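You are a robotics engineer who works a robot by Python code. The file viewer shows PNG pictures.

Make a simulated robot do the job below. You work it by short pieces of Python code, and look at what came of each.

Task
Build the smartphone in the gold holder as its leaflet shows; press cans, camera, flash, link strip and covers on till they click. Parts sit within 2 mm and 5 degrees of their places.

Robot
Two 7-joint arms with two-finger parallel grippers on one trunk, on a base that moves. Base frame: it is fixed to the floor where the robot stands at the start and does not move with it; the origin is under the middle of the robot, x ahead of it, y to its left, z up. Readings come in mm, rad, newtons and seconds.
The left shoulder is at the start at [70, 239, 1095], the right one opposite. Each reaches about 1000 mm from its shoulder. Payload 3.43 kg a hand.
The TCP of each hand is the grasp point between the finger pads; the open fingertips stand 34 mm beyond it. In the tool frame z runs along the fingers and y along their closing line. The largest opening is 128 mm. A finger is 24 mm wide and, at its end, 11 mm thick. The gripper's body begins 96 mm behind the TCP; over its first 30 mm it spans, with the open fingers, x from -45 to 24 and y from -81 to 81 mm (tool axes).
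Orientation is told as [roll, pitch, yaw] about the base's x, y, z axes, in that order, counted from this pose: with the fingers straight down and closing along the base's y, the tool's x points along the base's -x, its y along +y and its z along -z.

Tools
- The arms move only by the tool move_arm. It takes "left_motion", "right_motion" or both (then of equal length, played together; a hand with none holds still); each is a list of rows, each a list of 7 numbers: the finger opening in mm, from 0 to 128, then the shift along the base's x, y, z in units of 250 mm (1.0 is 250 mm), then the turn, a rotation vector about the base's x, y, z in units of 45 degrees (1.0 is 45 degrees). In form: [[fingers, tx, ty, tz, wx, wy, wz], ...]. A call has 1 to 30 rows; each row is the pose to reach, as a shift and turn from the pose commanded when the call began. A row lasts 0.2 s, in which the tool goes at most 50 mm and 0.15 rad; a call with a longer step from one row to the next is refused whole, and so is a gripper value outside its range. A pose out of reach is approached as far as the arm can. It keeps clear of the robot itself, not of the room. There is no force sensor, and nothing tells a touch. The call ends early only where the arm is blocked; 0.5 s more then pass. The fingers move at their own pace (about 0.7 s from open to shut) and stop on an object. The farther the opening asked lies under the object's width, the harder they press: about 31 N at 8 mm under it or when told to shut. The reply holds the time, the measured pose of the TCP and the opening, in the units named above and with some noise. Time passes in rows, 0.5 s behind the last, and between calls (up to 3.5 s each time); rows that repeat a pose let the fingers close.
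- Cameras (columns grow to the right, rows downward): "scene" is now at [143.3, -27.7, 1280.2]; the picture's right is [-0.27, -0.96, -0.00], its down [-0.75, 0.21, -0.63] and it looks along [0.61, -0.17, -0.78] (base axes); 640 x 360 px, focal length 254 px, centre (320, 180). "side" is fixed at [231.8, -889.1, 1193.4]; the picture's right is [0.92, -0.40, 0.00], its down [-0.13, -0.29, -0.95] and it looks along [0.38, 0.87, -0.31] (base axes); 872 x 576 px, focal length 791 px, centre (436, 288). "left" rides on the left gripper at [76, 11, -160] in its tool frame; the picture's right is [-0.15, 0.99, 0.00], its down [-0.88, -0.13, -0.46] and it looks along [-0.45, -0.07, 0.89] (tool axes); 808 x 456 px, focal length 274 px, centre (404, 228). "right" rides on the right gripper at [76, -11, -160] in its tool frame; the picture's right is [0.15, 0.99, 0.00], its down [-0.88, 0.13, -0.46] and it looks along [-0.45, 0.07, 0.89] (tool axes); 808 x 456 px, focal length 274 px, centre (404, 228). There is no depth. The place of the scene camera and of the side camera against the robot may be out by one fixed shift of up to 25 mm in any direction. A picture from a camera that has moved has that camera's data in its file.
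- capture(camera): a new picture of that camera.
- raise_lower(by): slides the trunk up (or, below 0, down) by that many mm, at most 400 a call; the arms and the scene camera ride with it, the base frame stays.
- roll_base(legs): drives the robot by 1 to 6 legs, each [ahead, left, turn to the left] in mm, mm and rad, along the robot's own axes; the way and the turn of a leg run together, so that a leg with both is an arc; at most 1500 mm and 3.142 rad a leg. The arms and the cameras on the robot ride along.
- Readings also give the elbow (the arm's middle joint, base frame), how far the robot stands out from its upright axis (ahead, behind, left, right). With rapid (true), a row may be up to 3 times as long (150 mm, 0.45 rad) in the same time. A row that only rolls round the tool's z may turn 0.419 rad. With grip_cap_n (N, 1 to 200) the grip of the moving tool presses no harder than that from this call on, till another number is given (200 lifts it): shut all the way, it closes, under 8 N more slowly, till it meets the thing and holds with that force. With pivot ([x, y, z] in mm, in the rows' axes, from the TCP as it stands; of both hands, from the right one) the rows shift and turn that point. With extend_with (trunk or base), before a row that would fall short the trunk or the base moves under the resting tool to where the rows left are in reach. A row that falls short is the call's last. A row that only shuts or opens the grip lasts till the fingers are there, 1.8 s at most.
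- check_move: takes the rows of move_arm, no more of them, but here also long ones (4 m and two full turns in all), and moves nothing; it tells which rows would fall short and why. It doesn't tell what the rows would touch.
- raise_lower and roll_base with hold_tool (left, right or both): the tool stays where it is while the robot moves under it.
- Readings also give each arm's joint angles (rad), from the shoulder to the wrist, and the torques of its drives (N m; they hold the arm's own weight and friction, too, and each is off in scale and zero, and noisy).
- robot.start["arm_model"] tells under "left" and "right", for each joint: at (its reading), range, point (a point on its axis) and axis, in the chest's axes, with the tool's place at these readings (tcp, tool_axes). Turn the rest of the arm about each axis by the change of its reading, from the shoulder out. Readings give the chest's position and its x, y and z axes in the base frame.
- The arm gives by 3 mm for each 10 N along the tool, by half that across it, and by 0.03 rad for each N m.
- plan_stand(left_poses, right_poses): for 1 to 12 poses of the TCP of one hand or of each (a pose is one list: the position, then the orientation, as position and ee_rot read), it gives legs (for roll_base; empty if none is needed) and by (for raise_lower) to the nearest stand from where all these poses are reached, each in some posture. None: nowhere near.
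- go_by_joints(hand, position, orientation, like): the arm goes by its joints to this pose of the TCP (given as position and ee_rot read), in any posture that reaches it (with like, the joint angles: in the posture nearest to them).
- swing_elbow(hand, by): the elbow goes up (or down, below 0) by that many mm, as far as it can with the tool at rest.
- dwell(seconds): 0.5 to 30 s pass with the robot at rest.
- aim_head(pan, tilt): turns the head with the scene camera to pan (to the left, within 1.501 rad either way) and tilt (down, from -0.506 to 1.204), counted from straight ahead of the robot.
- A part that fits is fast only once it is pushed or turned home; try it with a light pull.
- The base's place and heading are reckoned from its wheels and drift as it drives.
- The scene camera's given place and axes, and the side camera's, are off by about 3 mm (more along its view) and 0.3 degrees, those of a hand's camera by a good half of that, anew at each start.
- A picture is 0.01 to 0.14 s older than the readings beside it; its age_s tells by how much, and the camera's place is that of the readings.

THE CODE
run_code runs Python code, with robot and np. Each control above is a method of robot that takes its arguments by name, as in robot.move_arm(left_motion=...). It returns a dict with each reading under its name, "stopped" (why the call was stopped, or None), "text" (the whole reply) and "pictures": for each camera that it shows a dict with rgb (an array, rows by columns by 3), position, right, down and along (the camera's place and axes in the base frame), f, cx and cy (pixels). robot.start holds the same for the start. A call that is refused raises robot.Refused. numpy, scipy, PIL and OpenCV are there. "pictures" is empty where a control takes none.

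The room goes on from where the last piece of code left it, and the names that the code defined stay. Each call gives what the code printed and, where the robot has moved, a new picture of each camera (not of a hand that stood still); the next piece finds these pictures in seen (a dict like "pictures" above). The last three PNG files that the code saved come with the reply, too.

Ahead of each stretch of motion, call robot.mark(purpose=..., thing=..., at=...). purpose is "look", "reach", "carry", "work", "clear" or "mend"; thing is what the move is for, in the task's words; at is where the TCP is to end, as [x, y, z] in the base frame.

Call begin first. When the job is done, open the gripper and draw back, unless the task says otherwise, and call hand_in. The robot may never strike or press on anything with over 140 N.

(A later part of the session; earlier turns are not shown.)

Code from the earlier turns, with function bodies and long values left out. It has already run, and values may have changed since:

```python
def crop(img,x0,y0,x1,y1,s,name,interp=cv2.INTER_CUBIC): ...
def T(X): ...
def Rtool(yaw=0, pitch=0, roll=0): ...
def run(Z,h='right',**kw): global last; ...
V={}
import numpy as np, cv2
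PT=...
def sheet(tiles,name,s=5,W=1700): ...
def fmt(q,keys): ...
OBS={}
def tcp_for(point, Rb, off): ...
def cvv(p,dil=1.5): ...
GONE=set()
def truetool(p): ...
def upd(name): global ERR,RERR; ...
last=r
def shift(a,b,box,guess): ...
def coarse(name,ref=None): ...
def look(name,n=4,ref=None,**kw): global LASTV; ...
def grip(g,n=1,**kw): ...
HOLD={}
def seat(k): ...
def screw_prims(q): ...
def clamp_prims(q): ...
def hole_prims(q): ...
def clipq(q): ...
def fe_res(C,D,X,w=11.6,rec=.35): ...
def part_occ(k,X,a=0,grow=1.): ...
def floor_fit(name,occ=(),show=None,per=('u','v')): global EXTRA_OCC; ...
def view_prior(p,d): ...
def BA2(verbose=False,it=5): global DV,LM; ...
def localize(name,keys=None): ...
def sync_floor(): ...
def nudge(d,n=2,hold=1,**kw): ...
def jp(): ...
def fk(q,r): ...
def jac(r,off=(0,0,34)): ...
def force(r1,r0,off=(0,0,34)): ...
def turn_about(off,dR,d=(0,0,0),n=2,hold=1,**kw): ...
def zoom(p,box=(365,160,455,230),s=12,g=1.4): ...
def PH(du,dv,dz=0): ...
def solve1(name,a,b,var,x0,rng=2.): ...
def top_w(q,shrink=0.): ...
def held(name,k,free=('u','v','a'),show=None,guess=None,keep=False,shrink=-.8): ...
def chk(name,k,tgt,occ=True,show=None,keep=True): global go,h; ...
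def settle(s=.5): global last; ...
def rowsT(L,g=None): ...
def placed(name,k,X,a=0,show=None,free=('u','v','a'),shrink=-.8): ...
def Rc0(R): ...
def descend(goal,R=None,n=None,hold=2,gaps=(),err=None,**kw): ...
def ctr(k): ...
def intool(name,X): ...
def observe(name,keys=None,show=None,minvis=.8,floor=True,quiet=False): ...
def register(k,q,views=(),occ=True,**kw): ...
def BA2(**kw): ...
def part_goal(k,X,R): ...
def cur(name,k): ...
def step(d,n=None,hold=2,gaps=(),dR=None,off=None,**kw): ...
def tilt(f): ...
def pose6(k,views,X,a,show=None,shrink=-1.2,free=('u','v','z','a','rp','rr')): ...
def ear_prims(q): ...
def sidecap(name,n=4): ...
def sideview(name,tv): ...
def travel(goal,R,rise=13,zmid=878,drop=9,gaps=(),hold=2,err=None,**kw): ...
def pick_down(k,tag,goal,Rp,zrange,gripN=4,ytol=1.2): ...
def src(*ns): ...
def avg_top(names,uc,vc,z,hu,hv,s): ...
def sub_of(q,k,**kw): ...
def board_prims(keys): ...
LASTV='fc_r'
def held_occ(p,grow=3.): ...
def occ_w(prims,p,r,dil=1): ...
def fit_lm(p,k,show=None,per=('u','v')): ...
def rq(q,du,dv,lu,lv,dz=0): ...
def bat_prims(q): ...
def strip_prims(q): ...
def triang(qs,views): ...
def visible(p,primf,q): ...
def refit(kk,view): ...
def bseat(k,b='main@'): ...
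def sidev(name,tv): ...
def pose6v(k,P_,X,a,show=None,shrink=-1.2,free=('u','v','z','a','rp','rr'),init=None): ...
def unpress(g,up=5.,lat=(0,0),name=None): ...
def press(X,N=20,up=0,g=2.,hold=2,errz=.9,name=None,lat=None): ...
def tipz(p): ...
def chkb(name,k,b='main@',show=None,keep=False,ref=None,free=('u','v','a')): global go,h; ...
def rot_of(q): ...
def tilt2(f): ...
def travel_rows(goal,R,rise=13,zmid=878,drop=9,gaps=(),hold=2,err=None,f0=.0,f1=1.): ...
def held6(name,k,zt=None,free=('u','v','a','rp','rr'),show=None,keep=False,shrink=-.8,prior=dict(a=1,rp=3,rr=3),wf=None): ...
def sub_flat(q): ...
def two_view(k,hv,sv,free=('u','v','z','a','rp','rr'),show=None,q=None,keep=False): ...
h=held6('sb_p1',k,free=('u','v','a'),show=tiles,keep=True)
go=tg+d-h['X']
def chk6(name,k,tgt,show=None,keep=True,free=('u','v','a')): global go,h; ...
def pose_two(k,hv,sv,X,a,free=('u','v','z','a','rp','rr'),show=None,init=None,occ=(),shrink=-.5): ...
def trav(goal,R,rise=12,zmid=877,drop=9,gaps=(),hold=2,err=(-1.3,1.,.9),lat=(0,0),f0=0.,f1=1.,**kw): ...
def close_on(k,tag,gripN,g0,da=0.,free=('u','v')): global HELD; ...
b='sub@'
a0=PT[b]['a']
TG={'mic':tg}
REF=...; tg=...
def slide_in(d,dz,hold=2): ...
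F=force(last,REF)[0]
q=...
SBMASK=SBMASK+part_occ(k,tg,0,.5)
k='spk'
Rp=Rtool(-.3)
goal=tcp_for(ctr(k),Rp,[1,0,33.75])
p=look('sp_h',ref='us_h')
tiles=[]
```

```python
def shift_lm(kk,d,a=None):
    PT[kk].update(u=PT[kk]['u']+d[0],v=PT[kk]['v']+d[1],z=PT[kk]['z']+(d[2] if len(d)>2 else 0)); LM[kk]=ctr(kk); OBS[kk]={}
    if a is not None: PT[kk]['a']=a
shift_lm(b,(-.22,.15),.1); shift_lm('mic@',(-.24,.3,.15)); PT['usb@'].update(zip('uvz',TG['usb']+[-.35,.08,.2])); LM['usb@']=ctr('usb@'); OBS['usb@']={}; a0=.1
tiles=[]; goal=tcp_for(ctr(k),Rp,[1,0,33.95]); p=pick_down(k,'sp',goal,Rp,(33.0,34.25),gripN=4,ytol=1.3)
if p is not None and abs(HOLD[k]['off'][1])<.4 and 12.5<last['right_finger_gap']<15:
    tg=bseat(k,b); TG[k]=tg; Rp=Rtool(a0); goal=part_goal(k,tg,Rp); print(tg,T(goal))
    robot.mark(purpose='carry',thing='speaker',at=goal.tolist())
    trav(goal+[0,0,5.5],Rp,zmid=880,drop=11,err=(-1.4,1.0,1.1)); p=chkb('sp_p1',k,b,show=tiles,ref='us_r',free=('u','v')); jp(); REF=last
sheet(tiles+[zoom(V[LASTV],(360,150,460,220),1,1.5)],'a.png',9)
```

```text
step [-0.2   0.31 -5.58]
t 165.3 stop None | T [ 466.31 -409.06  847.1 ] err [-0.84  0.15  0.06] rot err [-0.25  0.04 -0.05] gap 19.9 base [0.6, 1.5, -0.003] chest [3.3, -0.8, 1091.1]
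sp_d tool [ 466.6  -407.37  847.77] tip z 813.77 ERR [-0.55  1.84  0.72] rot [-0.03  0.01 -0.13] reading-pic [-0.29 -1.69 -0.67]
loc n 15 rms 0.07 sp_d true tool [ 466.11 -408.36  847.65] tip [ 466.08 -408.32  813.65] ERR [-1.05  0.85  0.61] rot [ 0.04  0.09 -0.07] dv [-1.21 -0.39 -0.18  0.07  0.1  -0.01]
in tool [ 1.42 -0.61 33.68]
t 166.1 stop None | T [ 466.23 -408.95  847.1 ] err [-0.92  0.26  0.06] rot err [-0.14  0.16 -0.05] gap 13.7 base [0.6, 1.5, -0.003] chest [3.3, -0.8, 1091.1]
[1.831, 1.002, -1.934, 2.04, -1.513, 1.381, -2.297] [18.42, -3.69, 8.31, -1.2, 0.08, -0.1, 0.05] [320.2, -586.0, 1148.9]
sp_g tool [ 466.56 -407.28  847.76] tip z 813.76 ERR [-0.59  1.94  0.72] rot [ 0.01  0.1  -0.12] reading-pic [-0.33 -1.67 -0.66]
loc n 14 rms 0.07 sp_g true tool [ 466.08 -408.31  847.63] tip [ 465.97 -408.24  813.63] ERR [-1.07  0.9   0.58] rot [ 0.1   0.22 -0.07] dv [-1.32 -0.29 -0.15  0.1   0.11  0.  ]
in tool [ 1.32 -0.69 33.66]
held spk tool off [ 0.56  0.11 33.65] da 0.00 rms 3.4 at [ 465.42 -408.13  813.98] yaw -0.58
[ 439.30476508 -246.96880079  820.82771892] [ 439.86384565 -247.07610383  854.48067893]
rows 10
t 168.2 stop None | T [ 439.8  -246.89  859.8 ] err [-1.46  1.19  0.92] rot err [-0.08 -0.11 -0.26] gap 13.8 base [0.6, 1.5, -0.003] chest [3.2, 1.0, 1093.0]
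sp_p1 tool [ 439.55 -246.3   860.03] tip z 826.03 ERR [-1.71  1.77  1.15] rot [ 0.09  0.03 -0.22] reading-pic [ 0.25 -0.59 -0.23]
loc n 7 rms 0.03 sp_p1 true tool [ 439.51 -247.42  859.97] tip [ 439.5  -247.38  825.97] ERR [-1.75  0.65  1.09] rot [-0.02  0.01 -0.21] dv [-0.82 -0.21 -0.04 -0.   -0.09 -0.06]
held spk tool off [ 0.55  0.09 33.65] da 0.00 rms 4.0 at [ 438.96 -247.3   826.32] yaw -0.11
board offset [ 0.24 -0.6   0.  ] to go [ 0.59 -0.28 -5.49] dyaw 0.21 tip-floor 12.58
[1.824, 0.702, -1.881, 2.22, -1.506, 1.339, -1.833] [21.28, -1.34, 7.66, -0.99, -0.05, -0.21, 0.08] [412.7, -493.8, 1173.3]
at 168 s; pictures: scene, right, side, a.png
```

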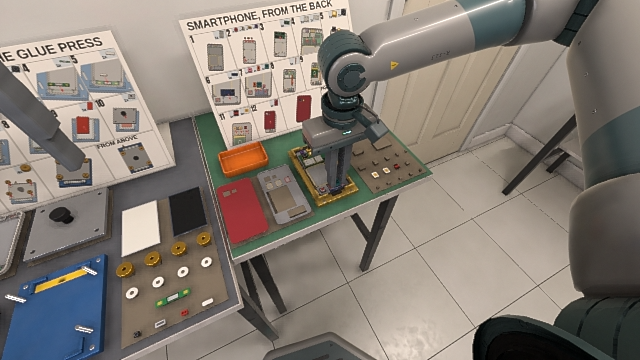

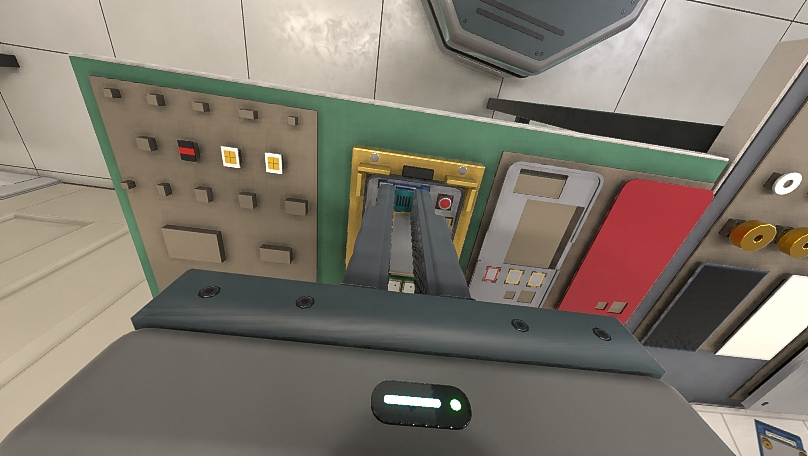

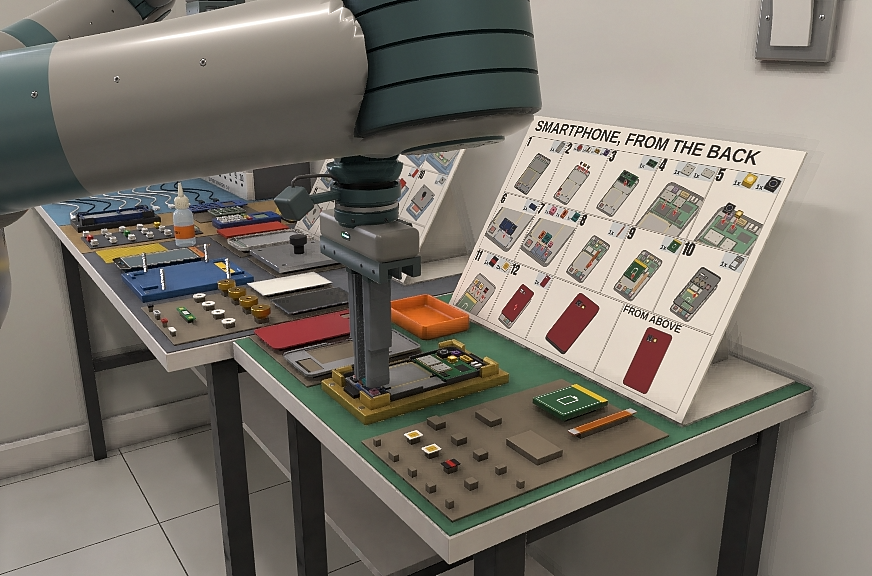

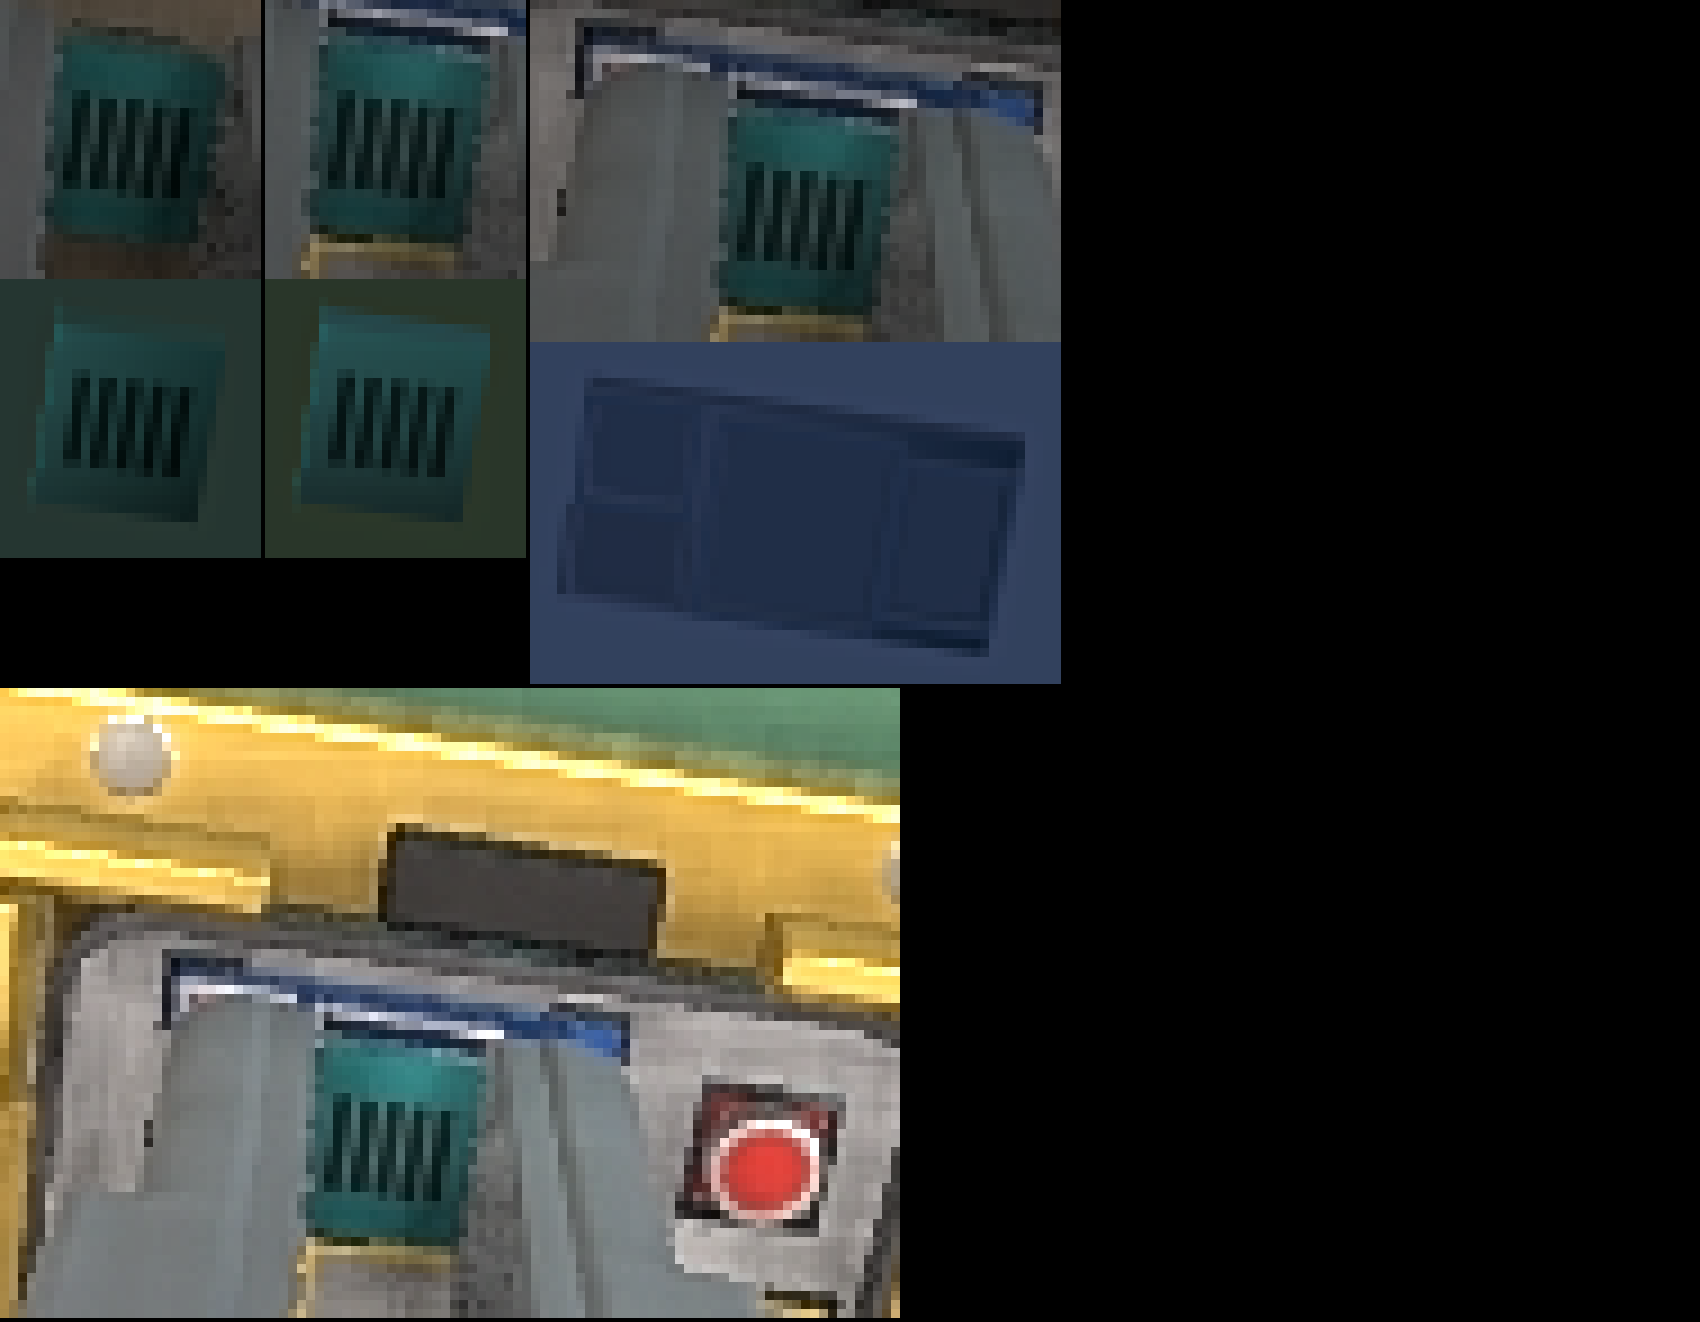

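```python
def chkm(name,k,tgt,free=('u','v')):
    global go,h
    p=look(name); h=held(name,k,keep=True,free=free); go=tgt-h['X']; print('to go',go.round(2),'tip %.2f'%tipz(p),'F',force(last,REF)[0].round(1)); return p
step([0.25,0.3,-3.3],n=2); p=chkm('sp_p2',k,tg)
```

```text
step [ 0.25  0.3  -3.3 ]
t 169.1 stop None | T [ 438.78 -246.92  855.7 ] err [-2.73  0.86  0.12] rot err [-0.08  0.   -0.26] gap 13.8 base [0.6, 1.5, -0.003] chest [3.1, 0.9, 1093.0]
sp_p2 tool [ 438.85 -247.45  856.99] tip z 822.99 ERR [-2.66  0.33  1.41] rot [ 0.05 -0.02 -0.1 ] reading-pic [-0.07  0.53 -1.29]
loc n 7 rms 0.07 sp_p2 true tool [ 440.01 -246.95  856.18] tip [ 440.07 -246.91  822.18] ERR [-1.5   0.83  0.6 ] rot [-0.01 -0.09 -0.2 ] dv [ 0.64  0.53  1.27 -0.06 -0.1   0.05]
held spk tool off [ 0.53  0.09 33.65] da 0.00 rms 4.2 at [ 439.52 -246.82  822.53] yaw -0.10
to go [-0.22 -0.15 -1.7 ] tip 8.80 F [0.1 0.2 0.7]
at 169 s; pictures: scene, right, side
```

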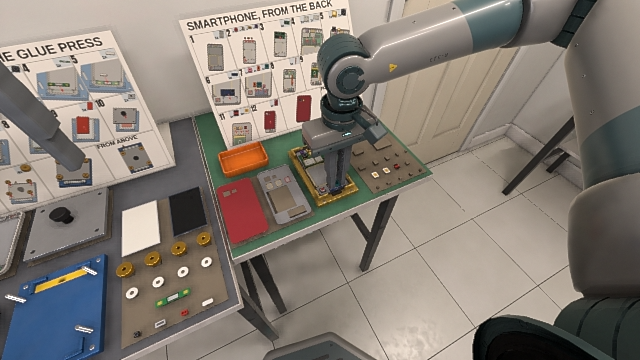

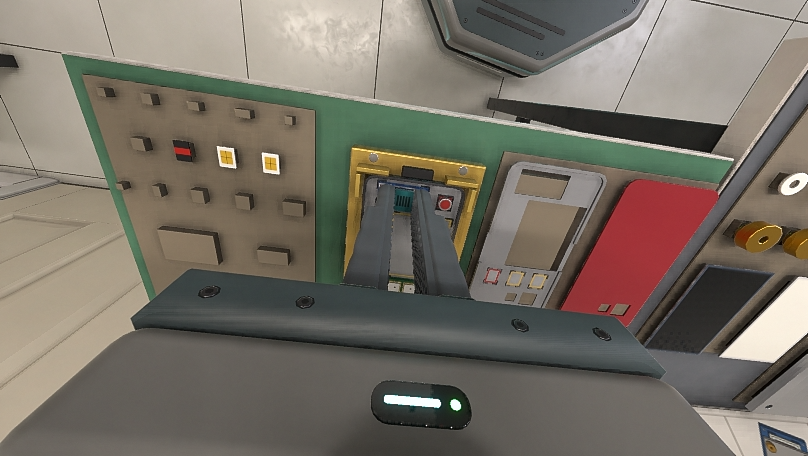

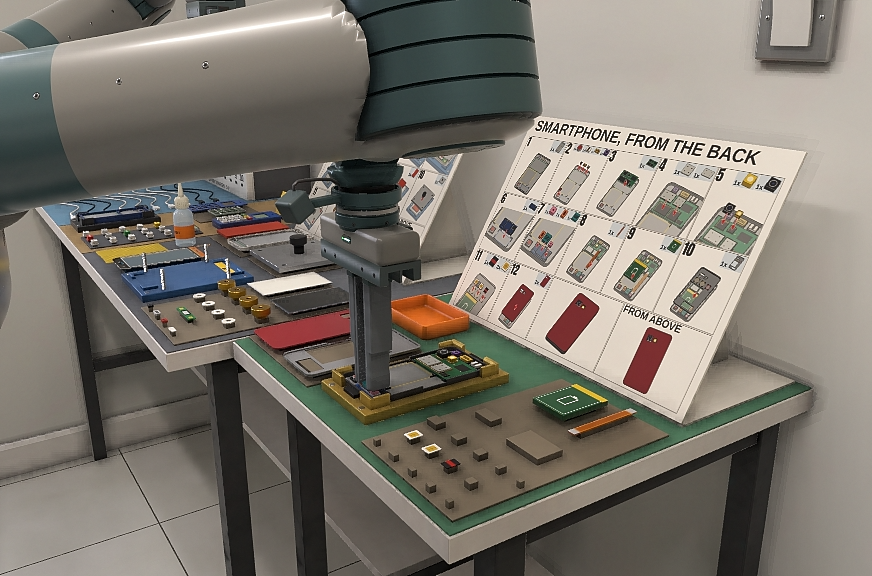

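```python
robot.mark(purpose='clear',thing='speaker',at=truetool(p)[0].tolist()); grip(17.5,1); HELD=None; PT[b]['mask']=SBMASK+part_occ(k,tg,0,1.5); p=look('sp_r'); tiles=[]; q=placed('sp_r',k,tg+[0,0,.1],a0,show=tiles)
sheet(tiles+[zoom(V['sp_p2'],(375,170,440,220),1,1.6),zoom(p,(375,170,440,220),1,1.6)],'a.png',10)
def con_of(b): s=sub_of(PT[b],'con'); return np.array([s['u'],s['v'],s['z']])
print('connectors',con_of('main@').round(2),con_of('sub@').round(2),'dist %.2f'%np.linalg.norm(con_of('main@')-con_of('sub@')),'strip',ctr('strip').round(2),fmt(PT['strip'],['a','lu','lv','h','e']))
```

```text
t 169.7 stop None | T [ 438.34 -247.14  855.9 ] err [-3.18  0.63  0.32] rot err [-0.08  0.   -0.26] gap 18.0 base [0.6, 1.5, -0.003] chest [3.1, 0.9, 1093.0]
sp_r tool [ 438.43 -247.79  857.22] tip z 823.22 ERR [-3.09 -0.01  1.64] rot [ 0.04  0.03 -0.08] reading-pic [-0.09  0.64 -1.32]
loc n 7 rms 0.04 sp_r true tool [ 439.63 -247.21  856.39] tip [ 439.63 -247.18  822.39] ERR [-1.89  0.57  0.81] rot [-0.03  0.   -0.19] dv [ 0.76  0.71  1.31 -0.02 -0.12  0.05]
placed spk off seat [0.06 0.18 0.  ] yaw -0.67 rms 4.8
connectors [ 523.46 -261.76  816.29] [ 444.36 -261.44  816.29] dist 79.09 strip [ 600.06 -431.04  811.1 ] a=-0.20 lu=86.33 lv=9.37 h=1.85 e=8.16
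at 170 s; pictures: scene, right, side, a.png
```

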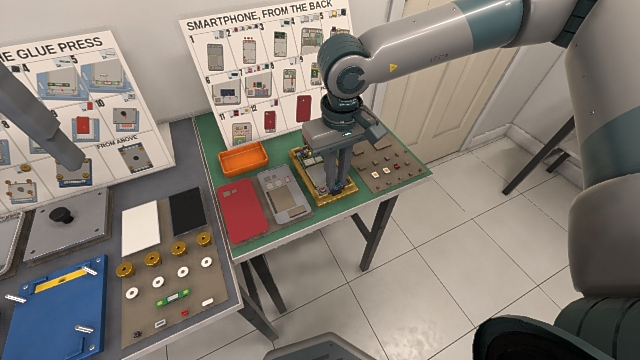

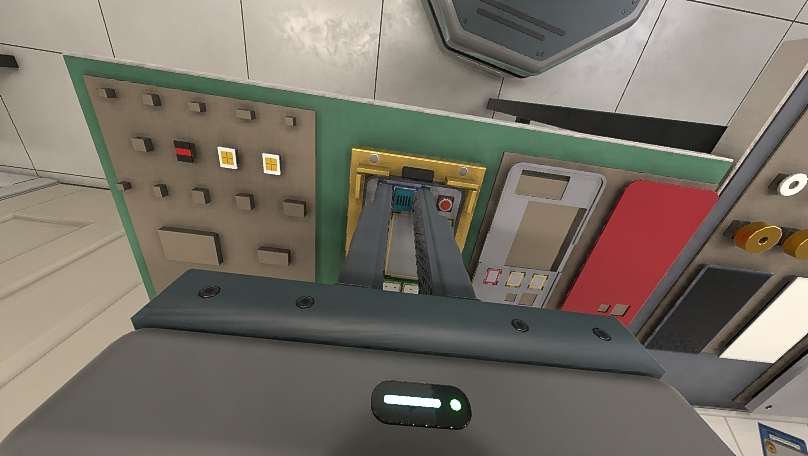

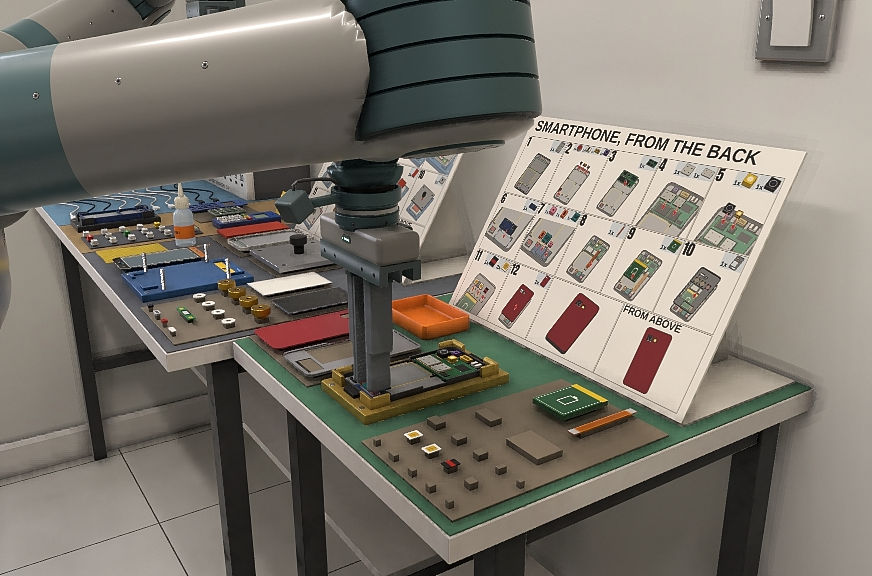

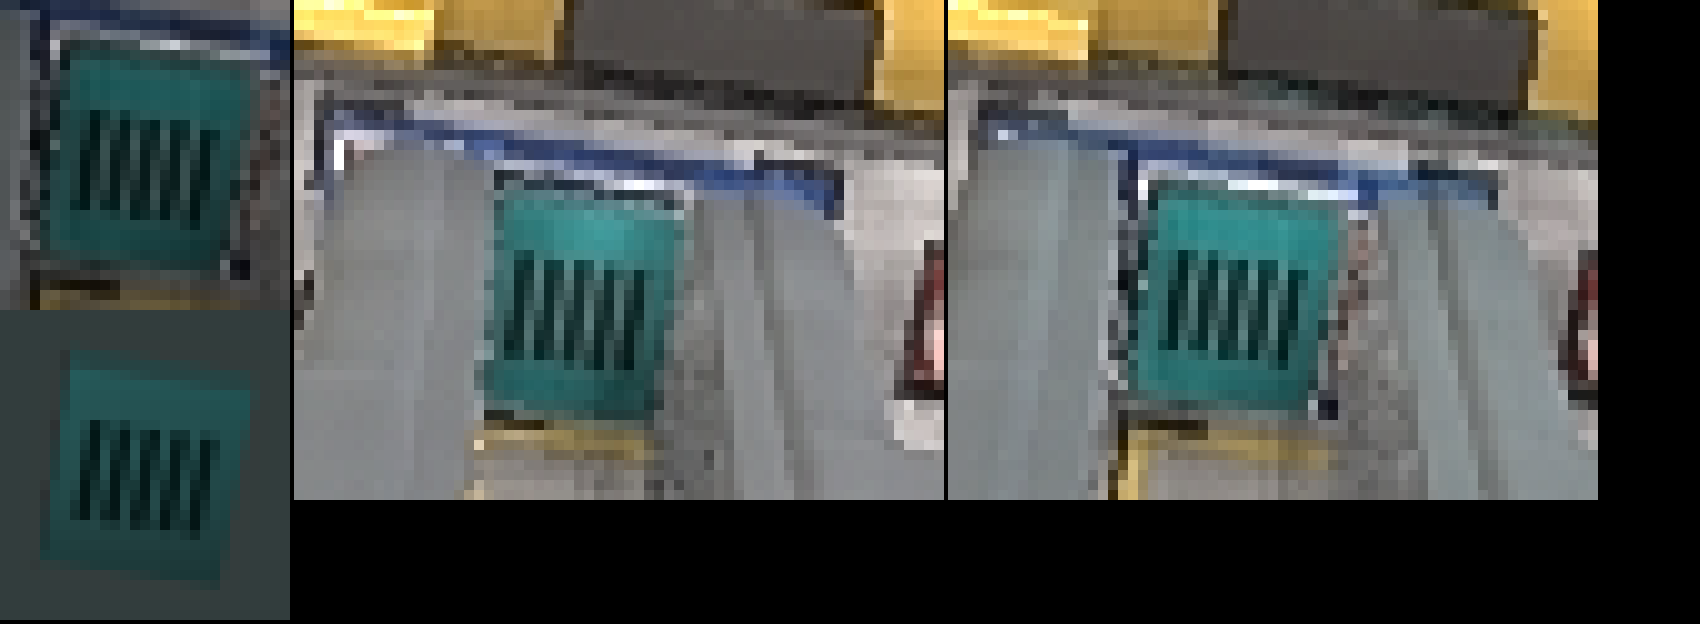

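```python
register(k,q,['sp_r']); SBMASK=SBMASK+part_occ(k,tg,0,.5); PT[b]['mask']=SBMASK
k='strip'; Rp=Rtool(-.25); goal=tcp_for(ctr(k),Rp,[0,0,33.7])
robot.mark(purpose='reach',thing='link strip',at=goal.tolist())
trav(goal+[0,0,5.5],Rp,rise=12,zmid=878,drop=11,gaps=[(4,15.)],err=(-1.2,.6,.7)); p=look('st_h',ref='mb_h'); print('in tool',intool('st_h',ctr(k)).round(2)); jp(); sidecap('side26')
tiles=[]; q6=pose6v('spk',[cvv(V['sp_r'],dil=0),cvv(V['side26'])],TG['spk'],a0,show=tiles,shrink=-.5)
a=fit_lm(cvv(p),k,tiles,per=('u','v','a')); print(fmt(a,['u','v','a'])); sheet(tiles,'a.png',6); crop(V['side26']['rgb'],335,335,500,410,10,'b.png')
```

```text
{'spk@': (0.0, 0.0)}
rows 14
t 172.6 stop None | T [ 599.88 -431.87  850.5 ] err [-1.37 -0.22  0.9 ] rot err [ 0.09 -0.06  0.2 ] gap 15.2 base [0.6, 1.5, -0.003] chest [3.5, 0.5, 1093.1]
st_h tool [ 601.34 -432.55  849.89] tip z 815.89 ERR [ 0.08 -0.91  0.29] rot [ 0.3  -0.06  0.24] reading-pic [-1.45  0.68  0.61]
drop can2@ [ 0.16 -0.47]
loc n 8 rms 0.11 st_h true tool [ 599.82 -432.    849.81] tip [ 599.89 -431.81  815.81] ERR [-1.43 -0.36  0.21] rot [ 0.25 -0.12  0.26] dv [ 0.89 -1.45 -0.57 -0.05 -0.04 -0.04]
in tool [-0.15  0.74 38.71]
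[1.751, 0.785, -1.88, 1.546, -1.438, 1.388, -2.585] [25.42, -2.49, 8.98, -1.53, -0.03, -0.33, 0.06] [390.4, -521.0, 1141.0]
spk off [0.04 0.18 0.07] yaw -0.6 pitch 0.4 roll -0.1 rms 5.21
u=600.17 v=-431.11 a=-0.20
at 173 s; pictures: scene, right, side, a.png, b.png
```

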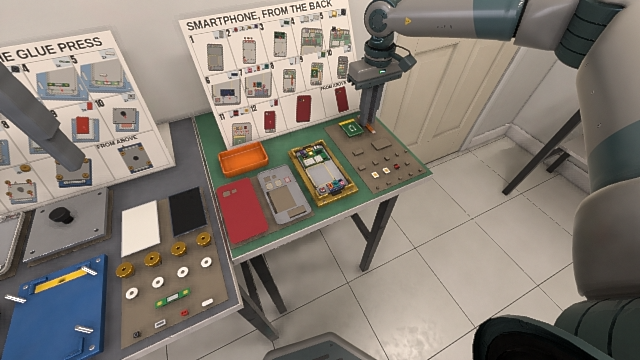

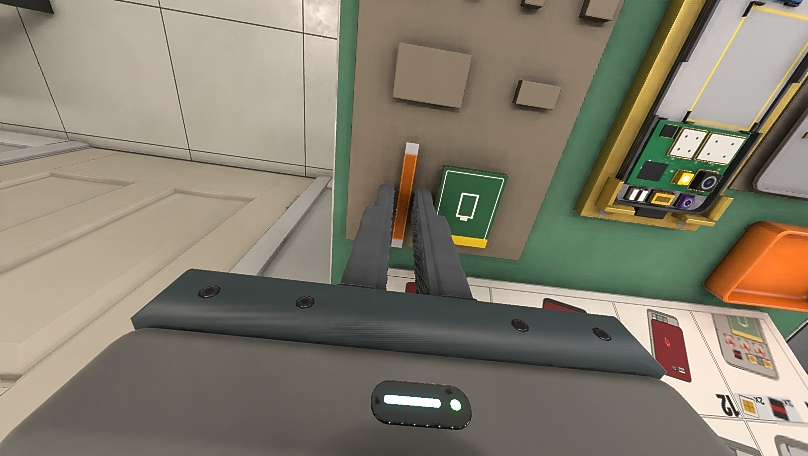

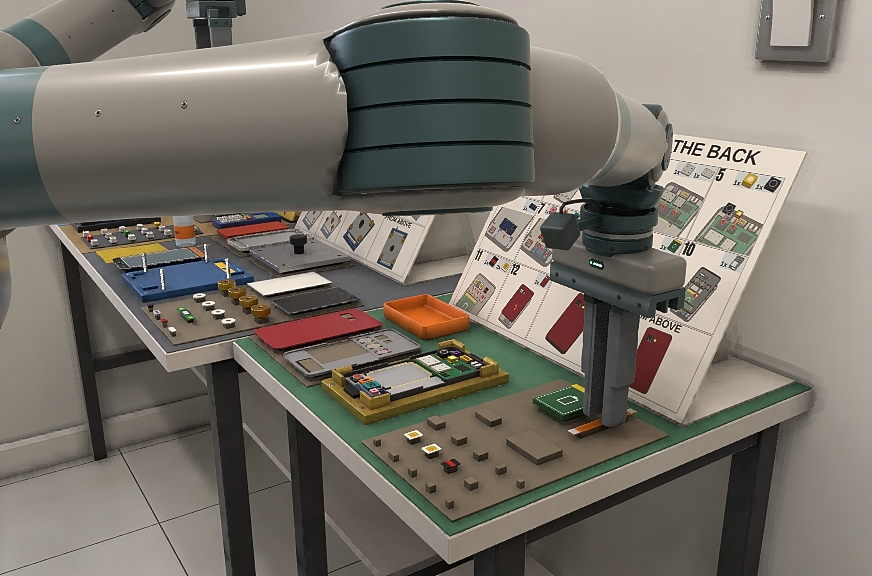

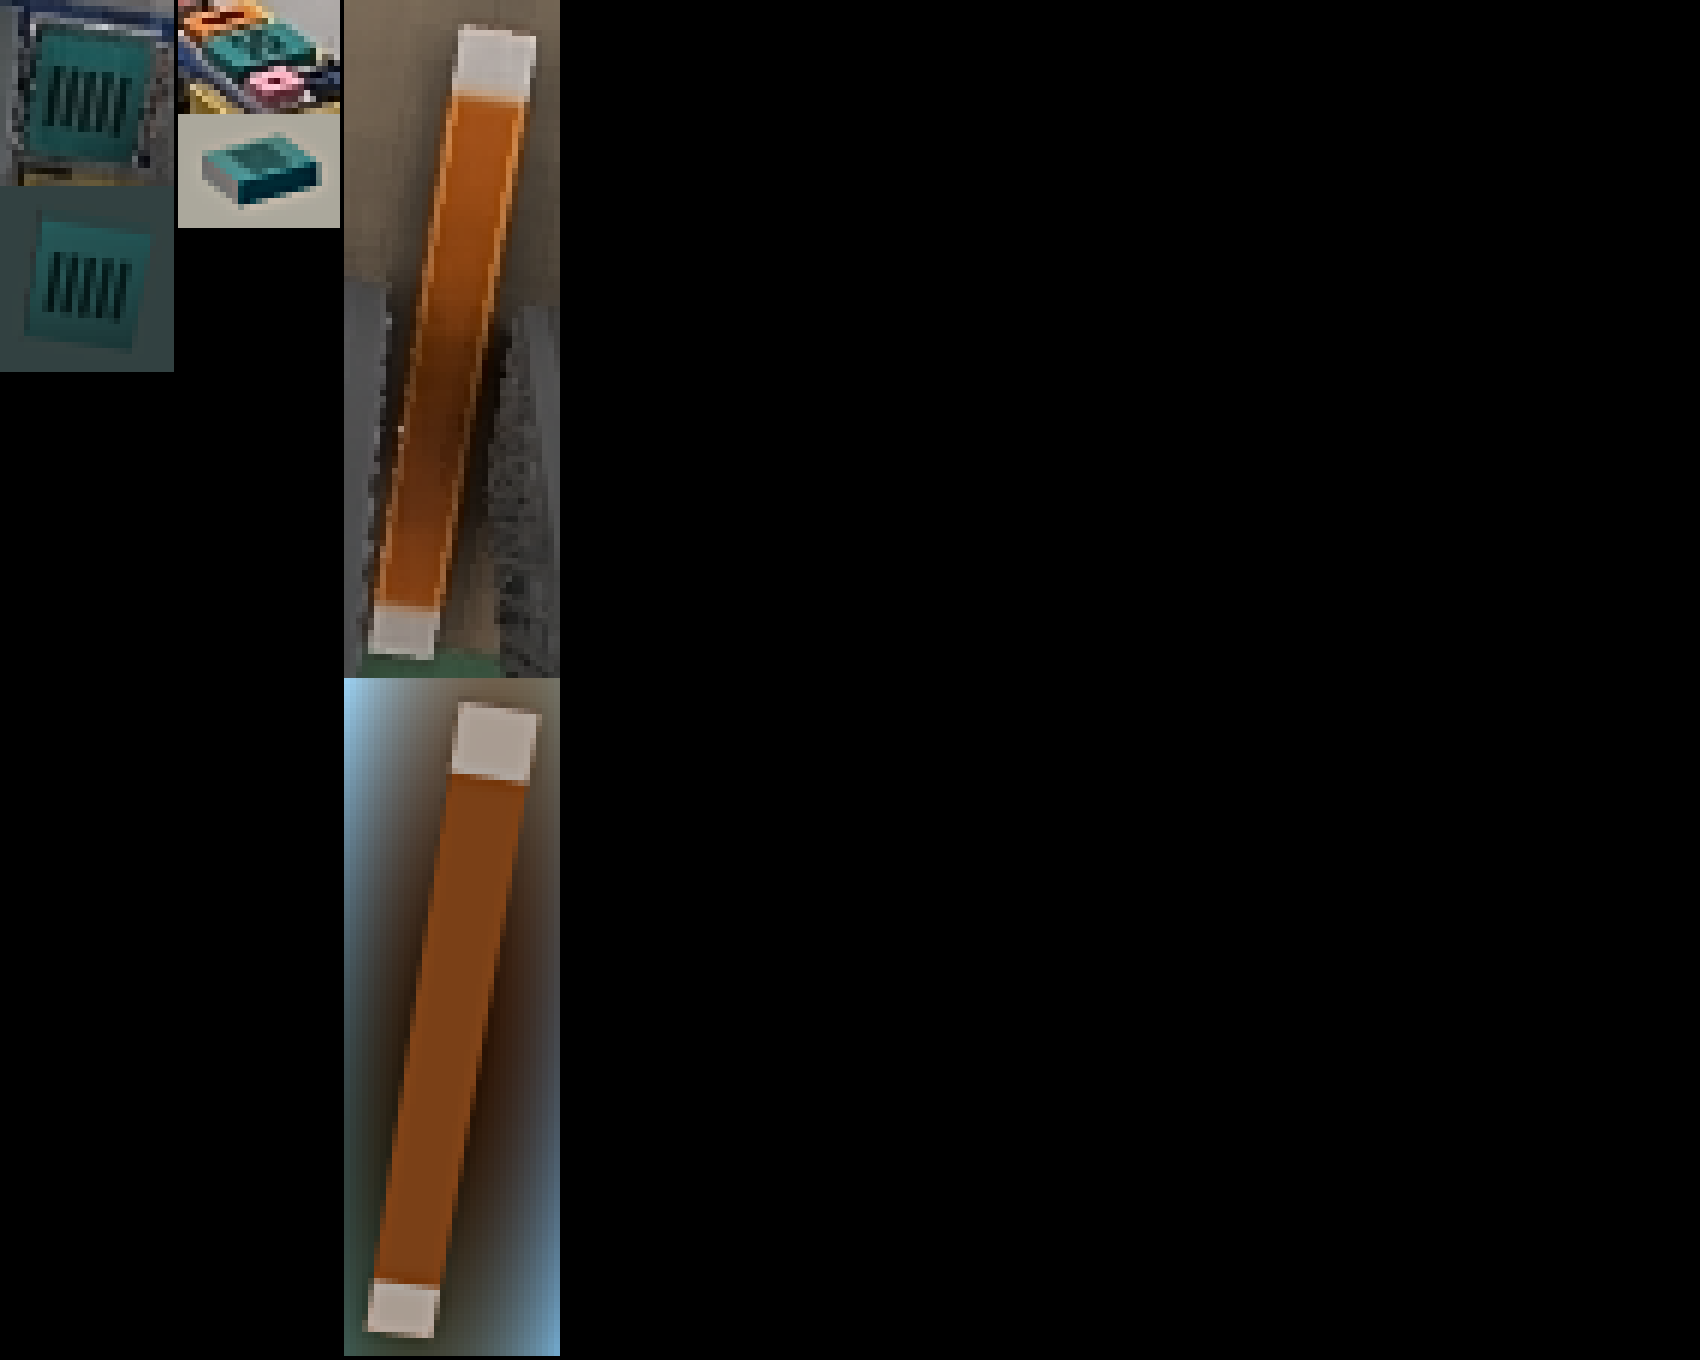

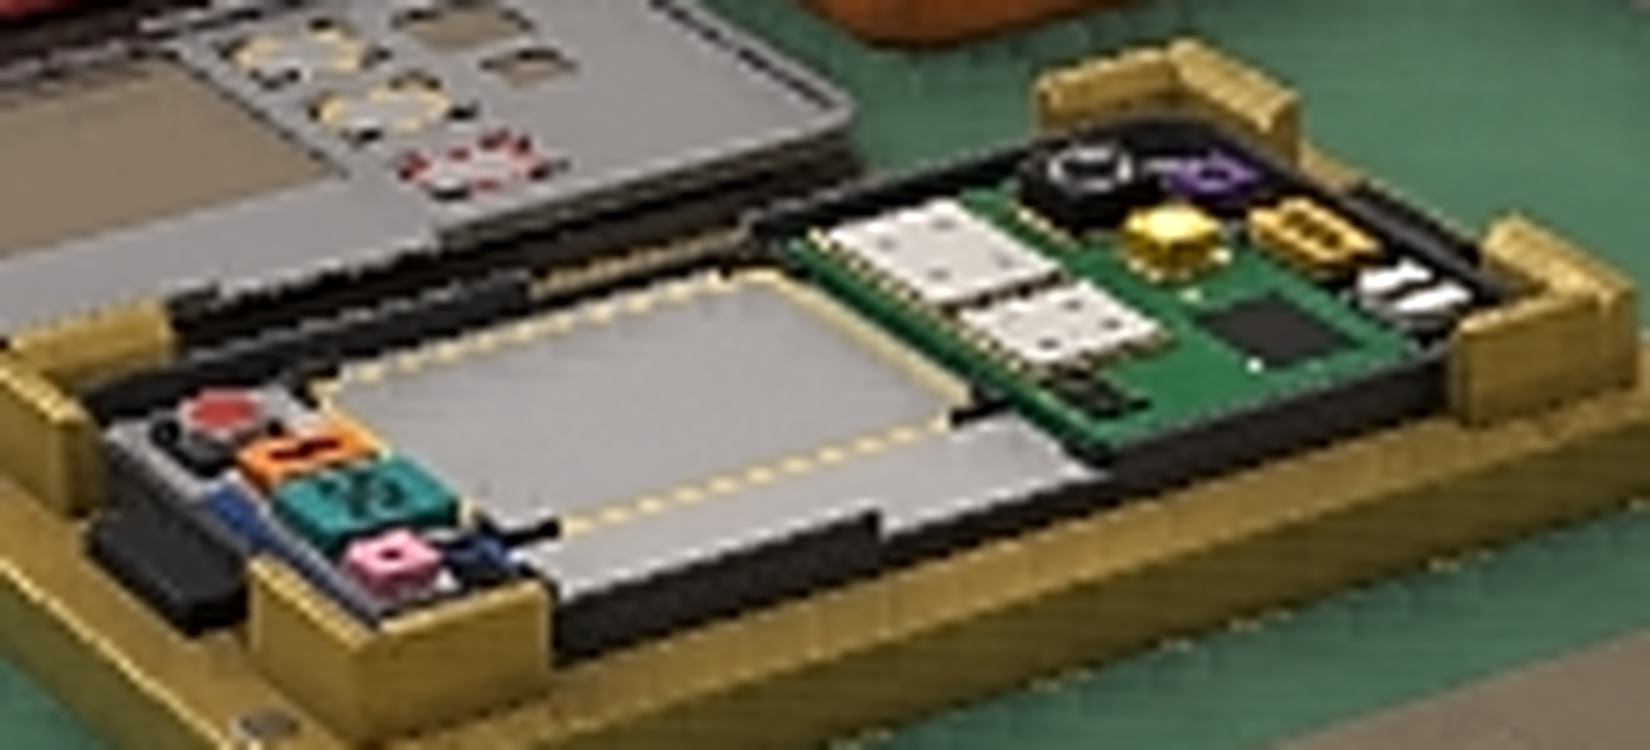

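```python
KS=['main@','can1@','can2@','flash@','cam@']
for kk in KS: OBS[kk]={}
for n in ['ca_u','sb_h','sb_r','mi_h','sp_h','st_h','side26','side24']: print(n,end=' '); observe(n,KS,floor=False)
BA2(); print({kk:LM[kk].round(2) for kk in KS+['sub@','strip','bat']}); upd('st_h')
tiles=[]; goal=tcp_for(ctr(k),Rp,[0,0,33.7]); PT[k]['h']=1.6
descend(goal,Rp); p=look('st_d'); g0=intool('st_d',ctr(k)); print('in tool',g0.round(2))
if 32.8<g0[2]<34.1 and abs(g0[1])<1.3:
    p=close_on(k,'st',4,g0,free=('u','v','a')); sheet(tiles,'a.png',6)
```

```text
ca_u {'main@': (0.12, 0.07), 'flash@': (-0.01, -0.13), 'cam@': (0.0, 0.0)}
sb_h {'main@': (0.13, 0.2), 'can1@': (0.24, 0.28), 'can2@': (0.04, 0.29), 'flash@': (0.11, 0.02), 'cam@': (0.0, 0.08)}
sb_r {}
mi_h {'main@': (0.09, 0.14), 'can1@': (0.15, 0.21), 'can2@': (-0.1, 0.16)}
sp_h {'main@': (0.02, 0.23), 'can1@': (0.2, 0.12), 'can2@': (-0.04, 0.12)}
st_h {'main@': (0.08, 0.13), 'can1@': (0.12, 0.22), 'can2@': (-0.1, 0.23), 'flash@': (0.0, 0.0), 'cam@': (-0.07, 0.08)}
side26 {'main@': (0.15, 0.08), 'can1@': (0.31, 0.39), 'can2@': (0.19, 0.36), 'flash@': (0.38, 0.17), 'cam@': (-0.17, -0.17)}
side24 {'main@': (0.15, 0.08), 'can1@': (0.32, 0.4), 'can2@': (0.19, 0.35), 'flash@': (0.21, 0.05), 'cam@': (-0.17, -0.17)}
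right [ 0.45 -0.32 -0.27 -0.01  0.19  0.1 ] [0.09 0.12 0.22 0.02 0.02 0.02] floor u=500.27 v=-238.72 z=813.45
l0 24 0.13 [ 0.11 -0.06 -0.1  -0.02 -0.01 -0.01] [('motor', [0.4, -0.1])]
side0 21 0.11 [0. 0. 0. 0. 0. 0.] [('m_sim2', [0.5, 0.1])]
{'main@': array([ 539.63, -238.51,  816.51]), 'can1@': array([ 529.02, -246.2 ,  818.52]), 'can2@': array([ 529.02, -221.71,  818.54]), 'flash@': array([ 551.54, -235.69,  821.54]), 'cam@': array([ 551.58, -218.71,  822.48]), 'sub@': array([ 435.81, -258.71,  828.84]), 'strip': array([ 600.  , -430.97,  811.24]), 'bat': array([ 600.11, -382.54,  815.23])}
st_h true tool [ 599.9  -431.92  849.79] tip [ 599.91 -431.73  815.79] ERR [-1.35 -0.28  0.19] rot [ 0.24 -0.02  0.24] dv [ 0.95 -1.06 -0.51  0.05 -0.04 -0.02]
step [ 0.1   0.95 -4.85]
t 173.5 stop None | T [ 599.91 -430.55  846.1 ] err [-1.45  0.14  1.35] rot err [ 0.07  0.16 -0.01] gap 15.2 base [0.6, 1.5, -0.003] chest [3.5, 0.5, 1093.1]
st_d tool [ 599.31 -430.11  846.51] tip z 812.51 ERR [-2.04  0.58  1.76] rot [ 0.12  0.21 -0.11] reading-pic [ 0.6  -0.44 -0.41]
loc n 9 rms 0.04 st_d true tool [ 599.75 -430.14  845.94] tip [ 599.65 -430.23  811.94] ERR [-1.61  0.55  1.18] rot [ 0.09  0.14 -0.04] dv [-0.07 -0.08  0.7  -0.06 -0.   -0.07]
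in tool [-0.36 -0.73 34.69]
at 174 s; pictures: scene, right, side
```

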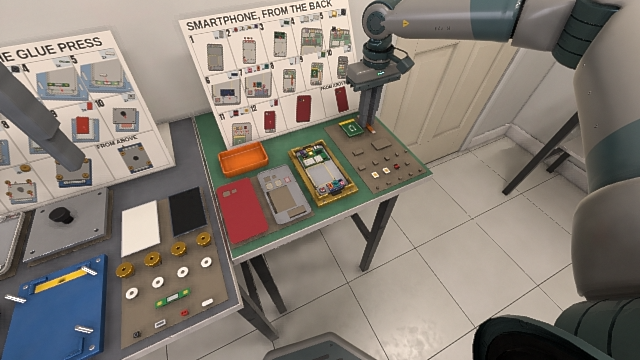

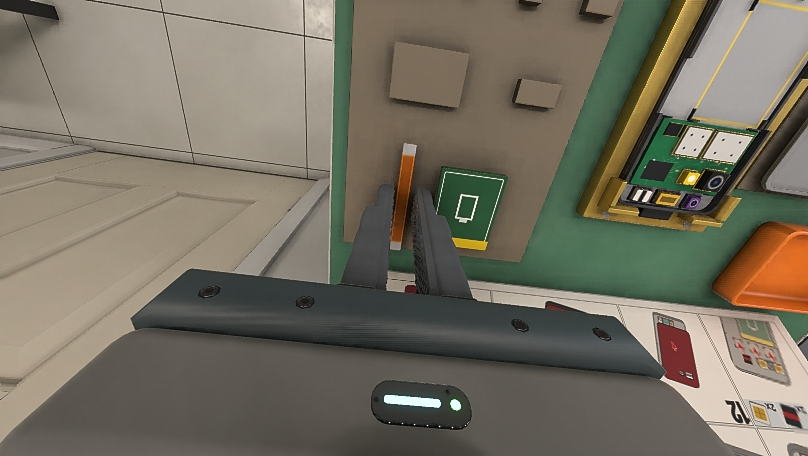

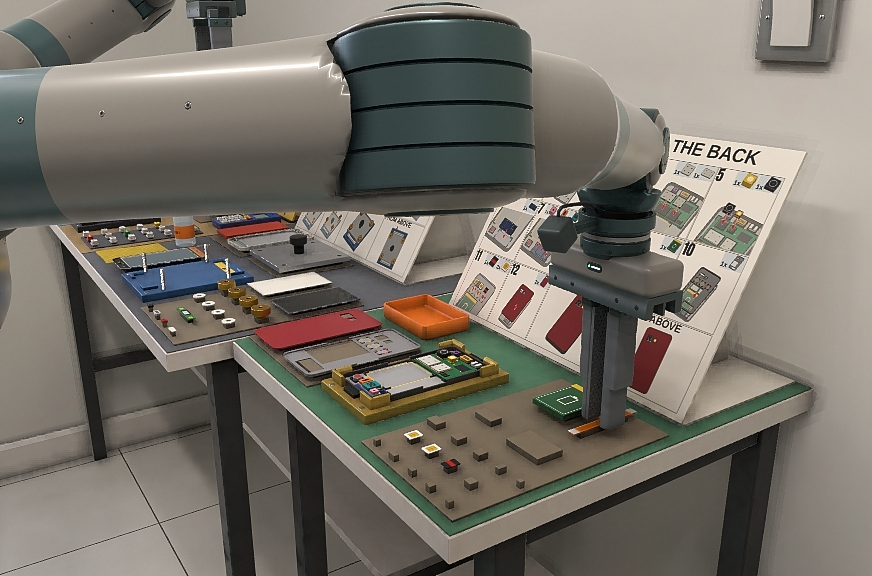

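```python
print({kk:(ctr(kk).round(2),len(OBS[kk])) for kk in ['sub@','mic@','usb@','spk@','motor@','ear@','fcam@','sensor@']})
PT['sub@'].update(u=439.19,v=-247.45,z=816.45); LM['sub@']=ctr('sub@'); OBS['sub@']={}
PT['mic@'].update(u=434.45,v=-261.25,z=821.); PT['usb@'].update(u=439.08,v=-233.73,z=821.); PT['spk@'].update(u=439.22,v=-246.76,z=821.)
for kk in ['mic@','usb@','spk@']: LM[kk]=ctr(kk); OBS[kk]={}
keepm=PT['sub@']['mask']; PT['sub@']['mask']=part_occ('mic',ctr('mic@'),0,.5)+part_occ('usb',ctr('usb@'),0,.5)
for n in ['sp_h','sp_d']:
    for kk in ['sub@','mic@','usb@']: OBS[kk].pop(n,None)
    localize(n); a=fit_lm(cvv(V[n]),'sub@',per=('u','v','a')); print(n,fmt(a,['u','v','a'])); q_=placed(n,'mic',ctr('mic@'),0,free=('u','v')); q_=placed(n,'usb',ctr('usb@'),0,free=('u','v'))
PT['sub@']['mask']=keepm; upd('st_d')
step([0.2,-0.55,-1.1],n=1); p=look('st_d2',ref='st_d'); g0=intool('st_d2',ctr(k)); print('in tool',g0.round(2))
if 32.8<g0[2]<34.1 and abs(g0[1])<1.3:
    p=close_on(k,'st',4,g0,free=('u','v','a')); sheet(tiles,'a.png',6)
```

```text
{'sub@': (array([ 435.81, -258.71,  828.84]), 2), 'mic@': (array([ 430.21, -275.82,  838.3 ]), 2), 'usb@': (array([ 435.98, -244.85,  832.31]), 2), 'spk@': (array([ 439.36, -246.79,  820.93]), 1), 'motor@': (array([ 439.33, -213.74,  817.77]), 67), 'ear@': (array([ 569.01, -239.25,  818.05]), 21), 'fcam@': (array([ 569.05, -218.77,  817.96]), 32), 'sensor@': (array([ 568.87, -259.26,  818.02]), 14)}
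loc n 12 rms 0.06 sp_h true tool [ 465.71 -409.3   853.78] tip [ 465.77 -409.29  819.78] ERR [-1.64  0.22  1.16] rot [-0.07 -0.09  0.21] dv [-0.03  0.15 -0.29 -0.04  0.01  0.01]
sp_h u=439.03 v=-247.69 a=0.08
placed mic off seat [-0.07  0.02  0.  ] yaw 0.00 rms 4.6
placed usb off seat [-0.09  0.07  0.  ] yaw 0.00 rms 5.7
loc n 9 rms 0.04 sp_d true tool [ 465.99 -408.45  847.91] tip [ 466.02 -408.43  813.91] ERR [-1.16  0.77  0.87] rot [-0.   -0.01 -0.07] dv [-1.12 -0.68 -0.47 -0.03  0.05 -0.04]
sp_d u=439.00 v=-247.69 a=0.23
placed mic off seat [-0.08 -0.    0.  ] yaw 0.00 rms 5.7
placed usb off seat [-0.1   0.07  0.  ] yaw 0.00 rms 5.7
st_d true tool [ 599.75 -430.14  845.94] tip [ 599.65 -430.23  811.94] ERR [-1.61  0.55  1.18] rot [ 0.09  0.14 -0.04] dv [-0.07 -0.08  0.7  -0.06 -0.   -0.07]
step [ 0.2  -0.55 -1.1 ]
t 174.2 stop None | T [ 601.91 -429.58  845.6 ] err [0.35 1.66 1.95] rot err [ 0.07  0.16 -0.01] gap 15.2 base [0.6, 1.5, -0.003] chest [3.5, 0.5, 1093.1]
st_d2 tool [ 600.06 -430.3   844.44] tip z 810.44 ERR [-1.5   0.94  0.79] rot [ 0.1   0.26 -0.08] reading-pic [1.85 0.72 1.16]
loc n 9 rms 0.05 st_d2 true tool [ 600.75 -430.31  844.79] tip [ 600.65 -430.39  810.79] ERR [-0.8   0.93  1.14] rot [ 0.11  0.15 -0.04] dv [-0.13  0.44 -0.01 -0.11  0.01 -0.03]
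in tool [ 0.64 -0.59 33.55]
t 175.6 stop None | T [ 601.48 -429.71  845.3 ] err [-0.08  1.53  1.65] rot err [-0.1  -0.01  0.04] gap 8.2 base [0.6, 1.5, -0.003] chest [3.5, 0.5, 1093.1]
[1.744, 0.778, -1.885, 1.548, -1.449, 1.384, -2.567] [25.61, -2.2, 9.5, -1.58, -0.04, -0.2, 0.08] [394.6, -518.6, 1140.5]
st_g tool [ 600.14 -430.25  844.13] tip z 810.13 ERR [-1.42  0.99  0.47] rot [ 0.1   0.04 -0.03] reading-pic [1.34 0.54 1.17]
loc n 9 rms 0.04 st_g true tool [ 600.4  -430.37  844.29] tip [ 600.4  -430.49  810.29] ERR [-1.16  0.87  0.63] rot [ 0.04 -0.01 -0.01] dv [ 0.01  0.14 -0.04 -0.05 -0.05 -0.05]
in tool [ 0.39 -0.49 33.05]
held strip tool off [ 0.06  0.17 33.05] da -0.10 rms 10.6 at [ 600.33 -430.32  811.24] yaw -0.60
at 176 s; pictures: scene, right, side, a.png
```

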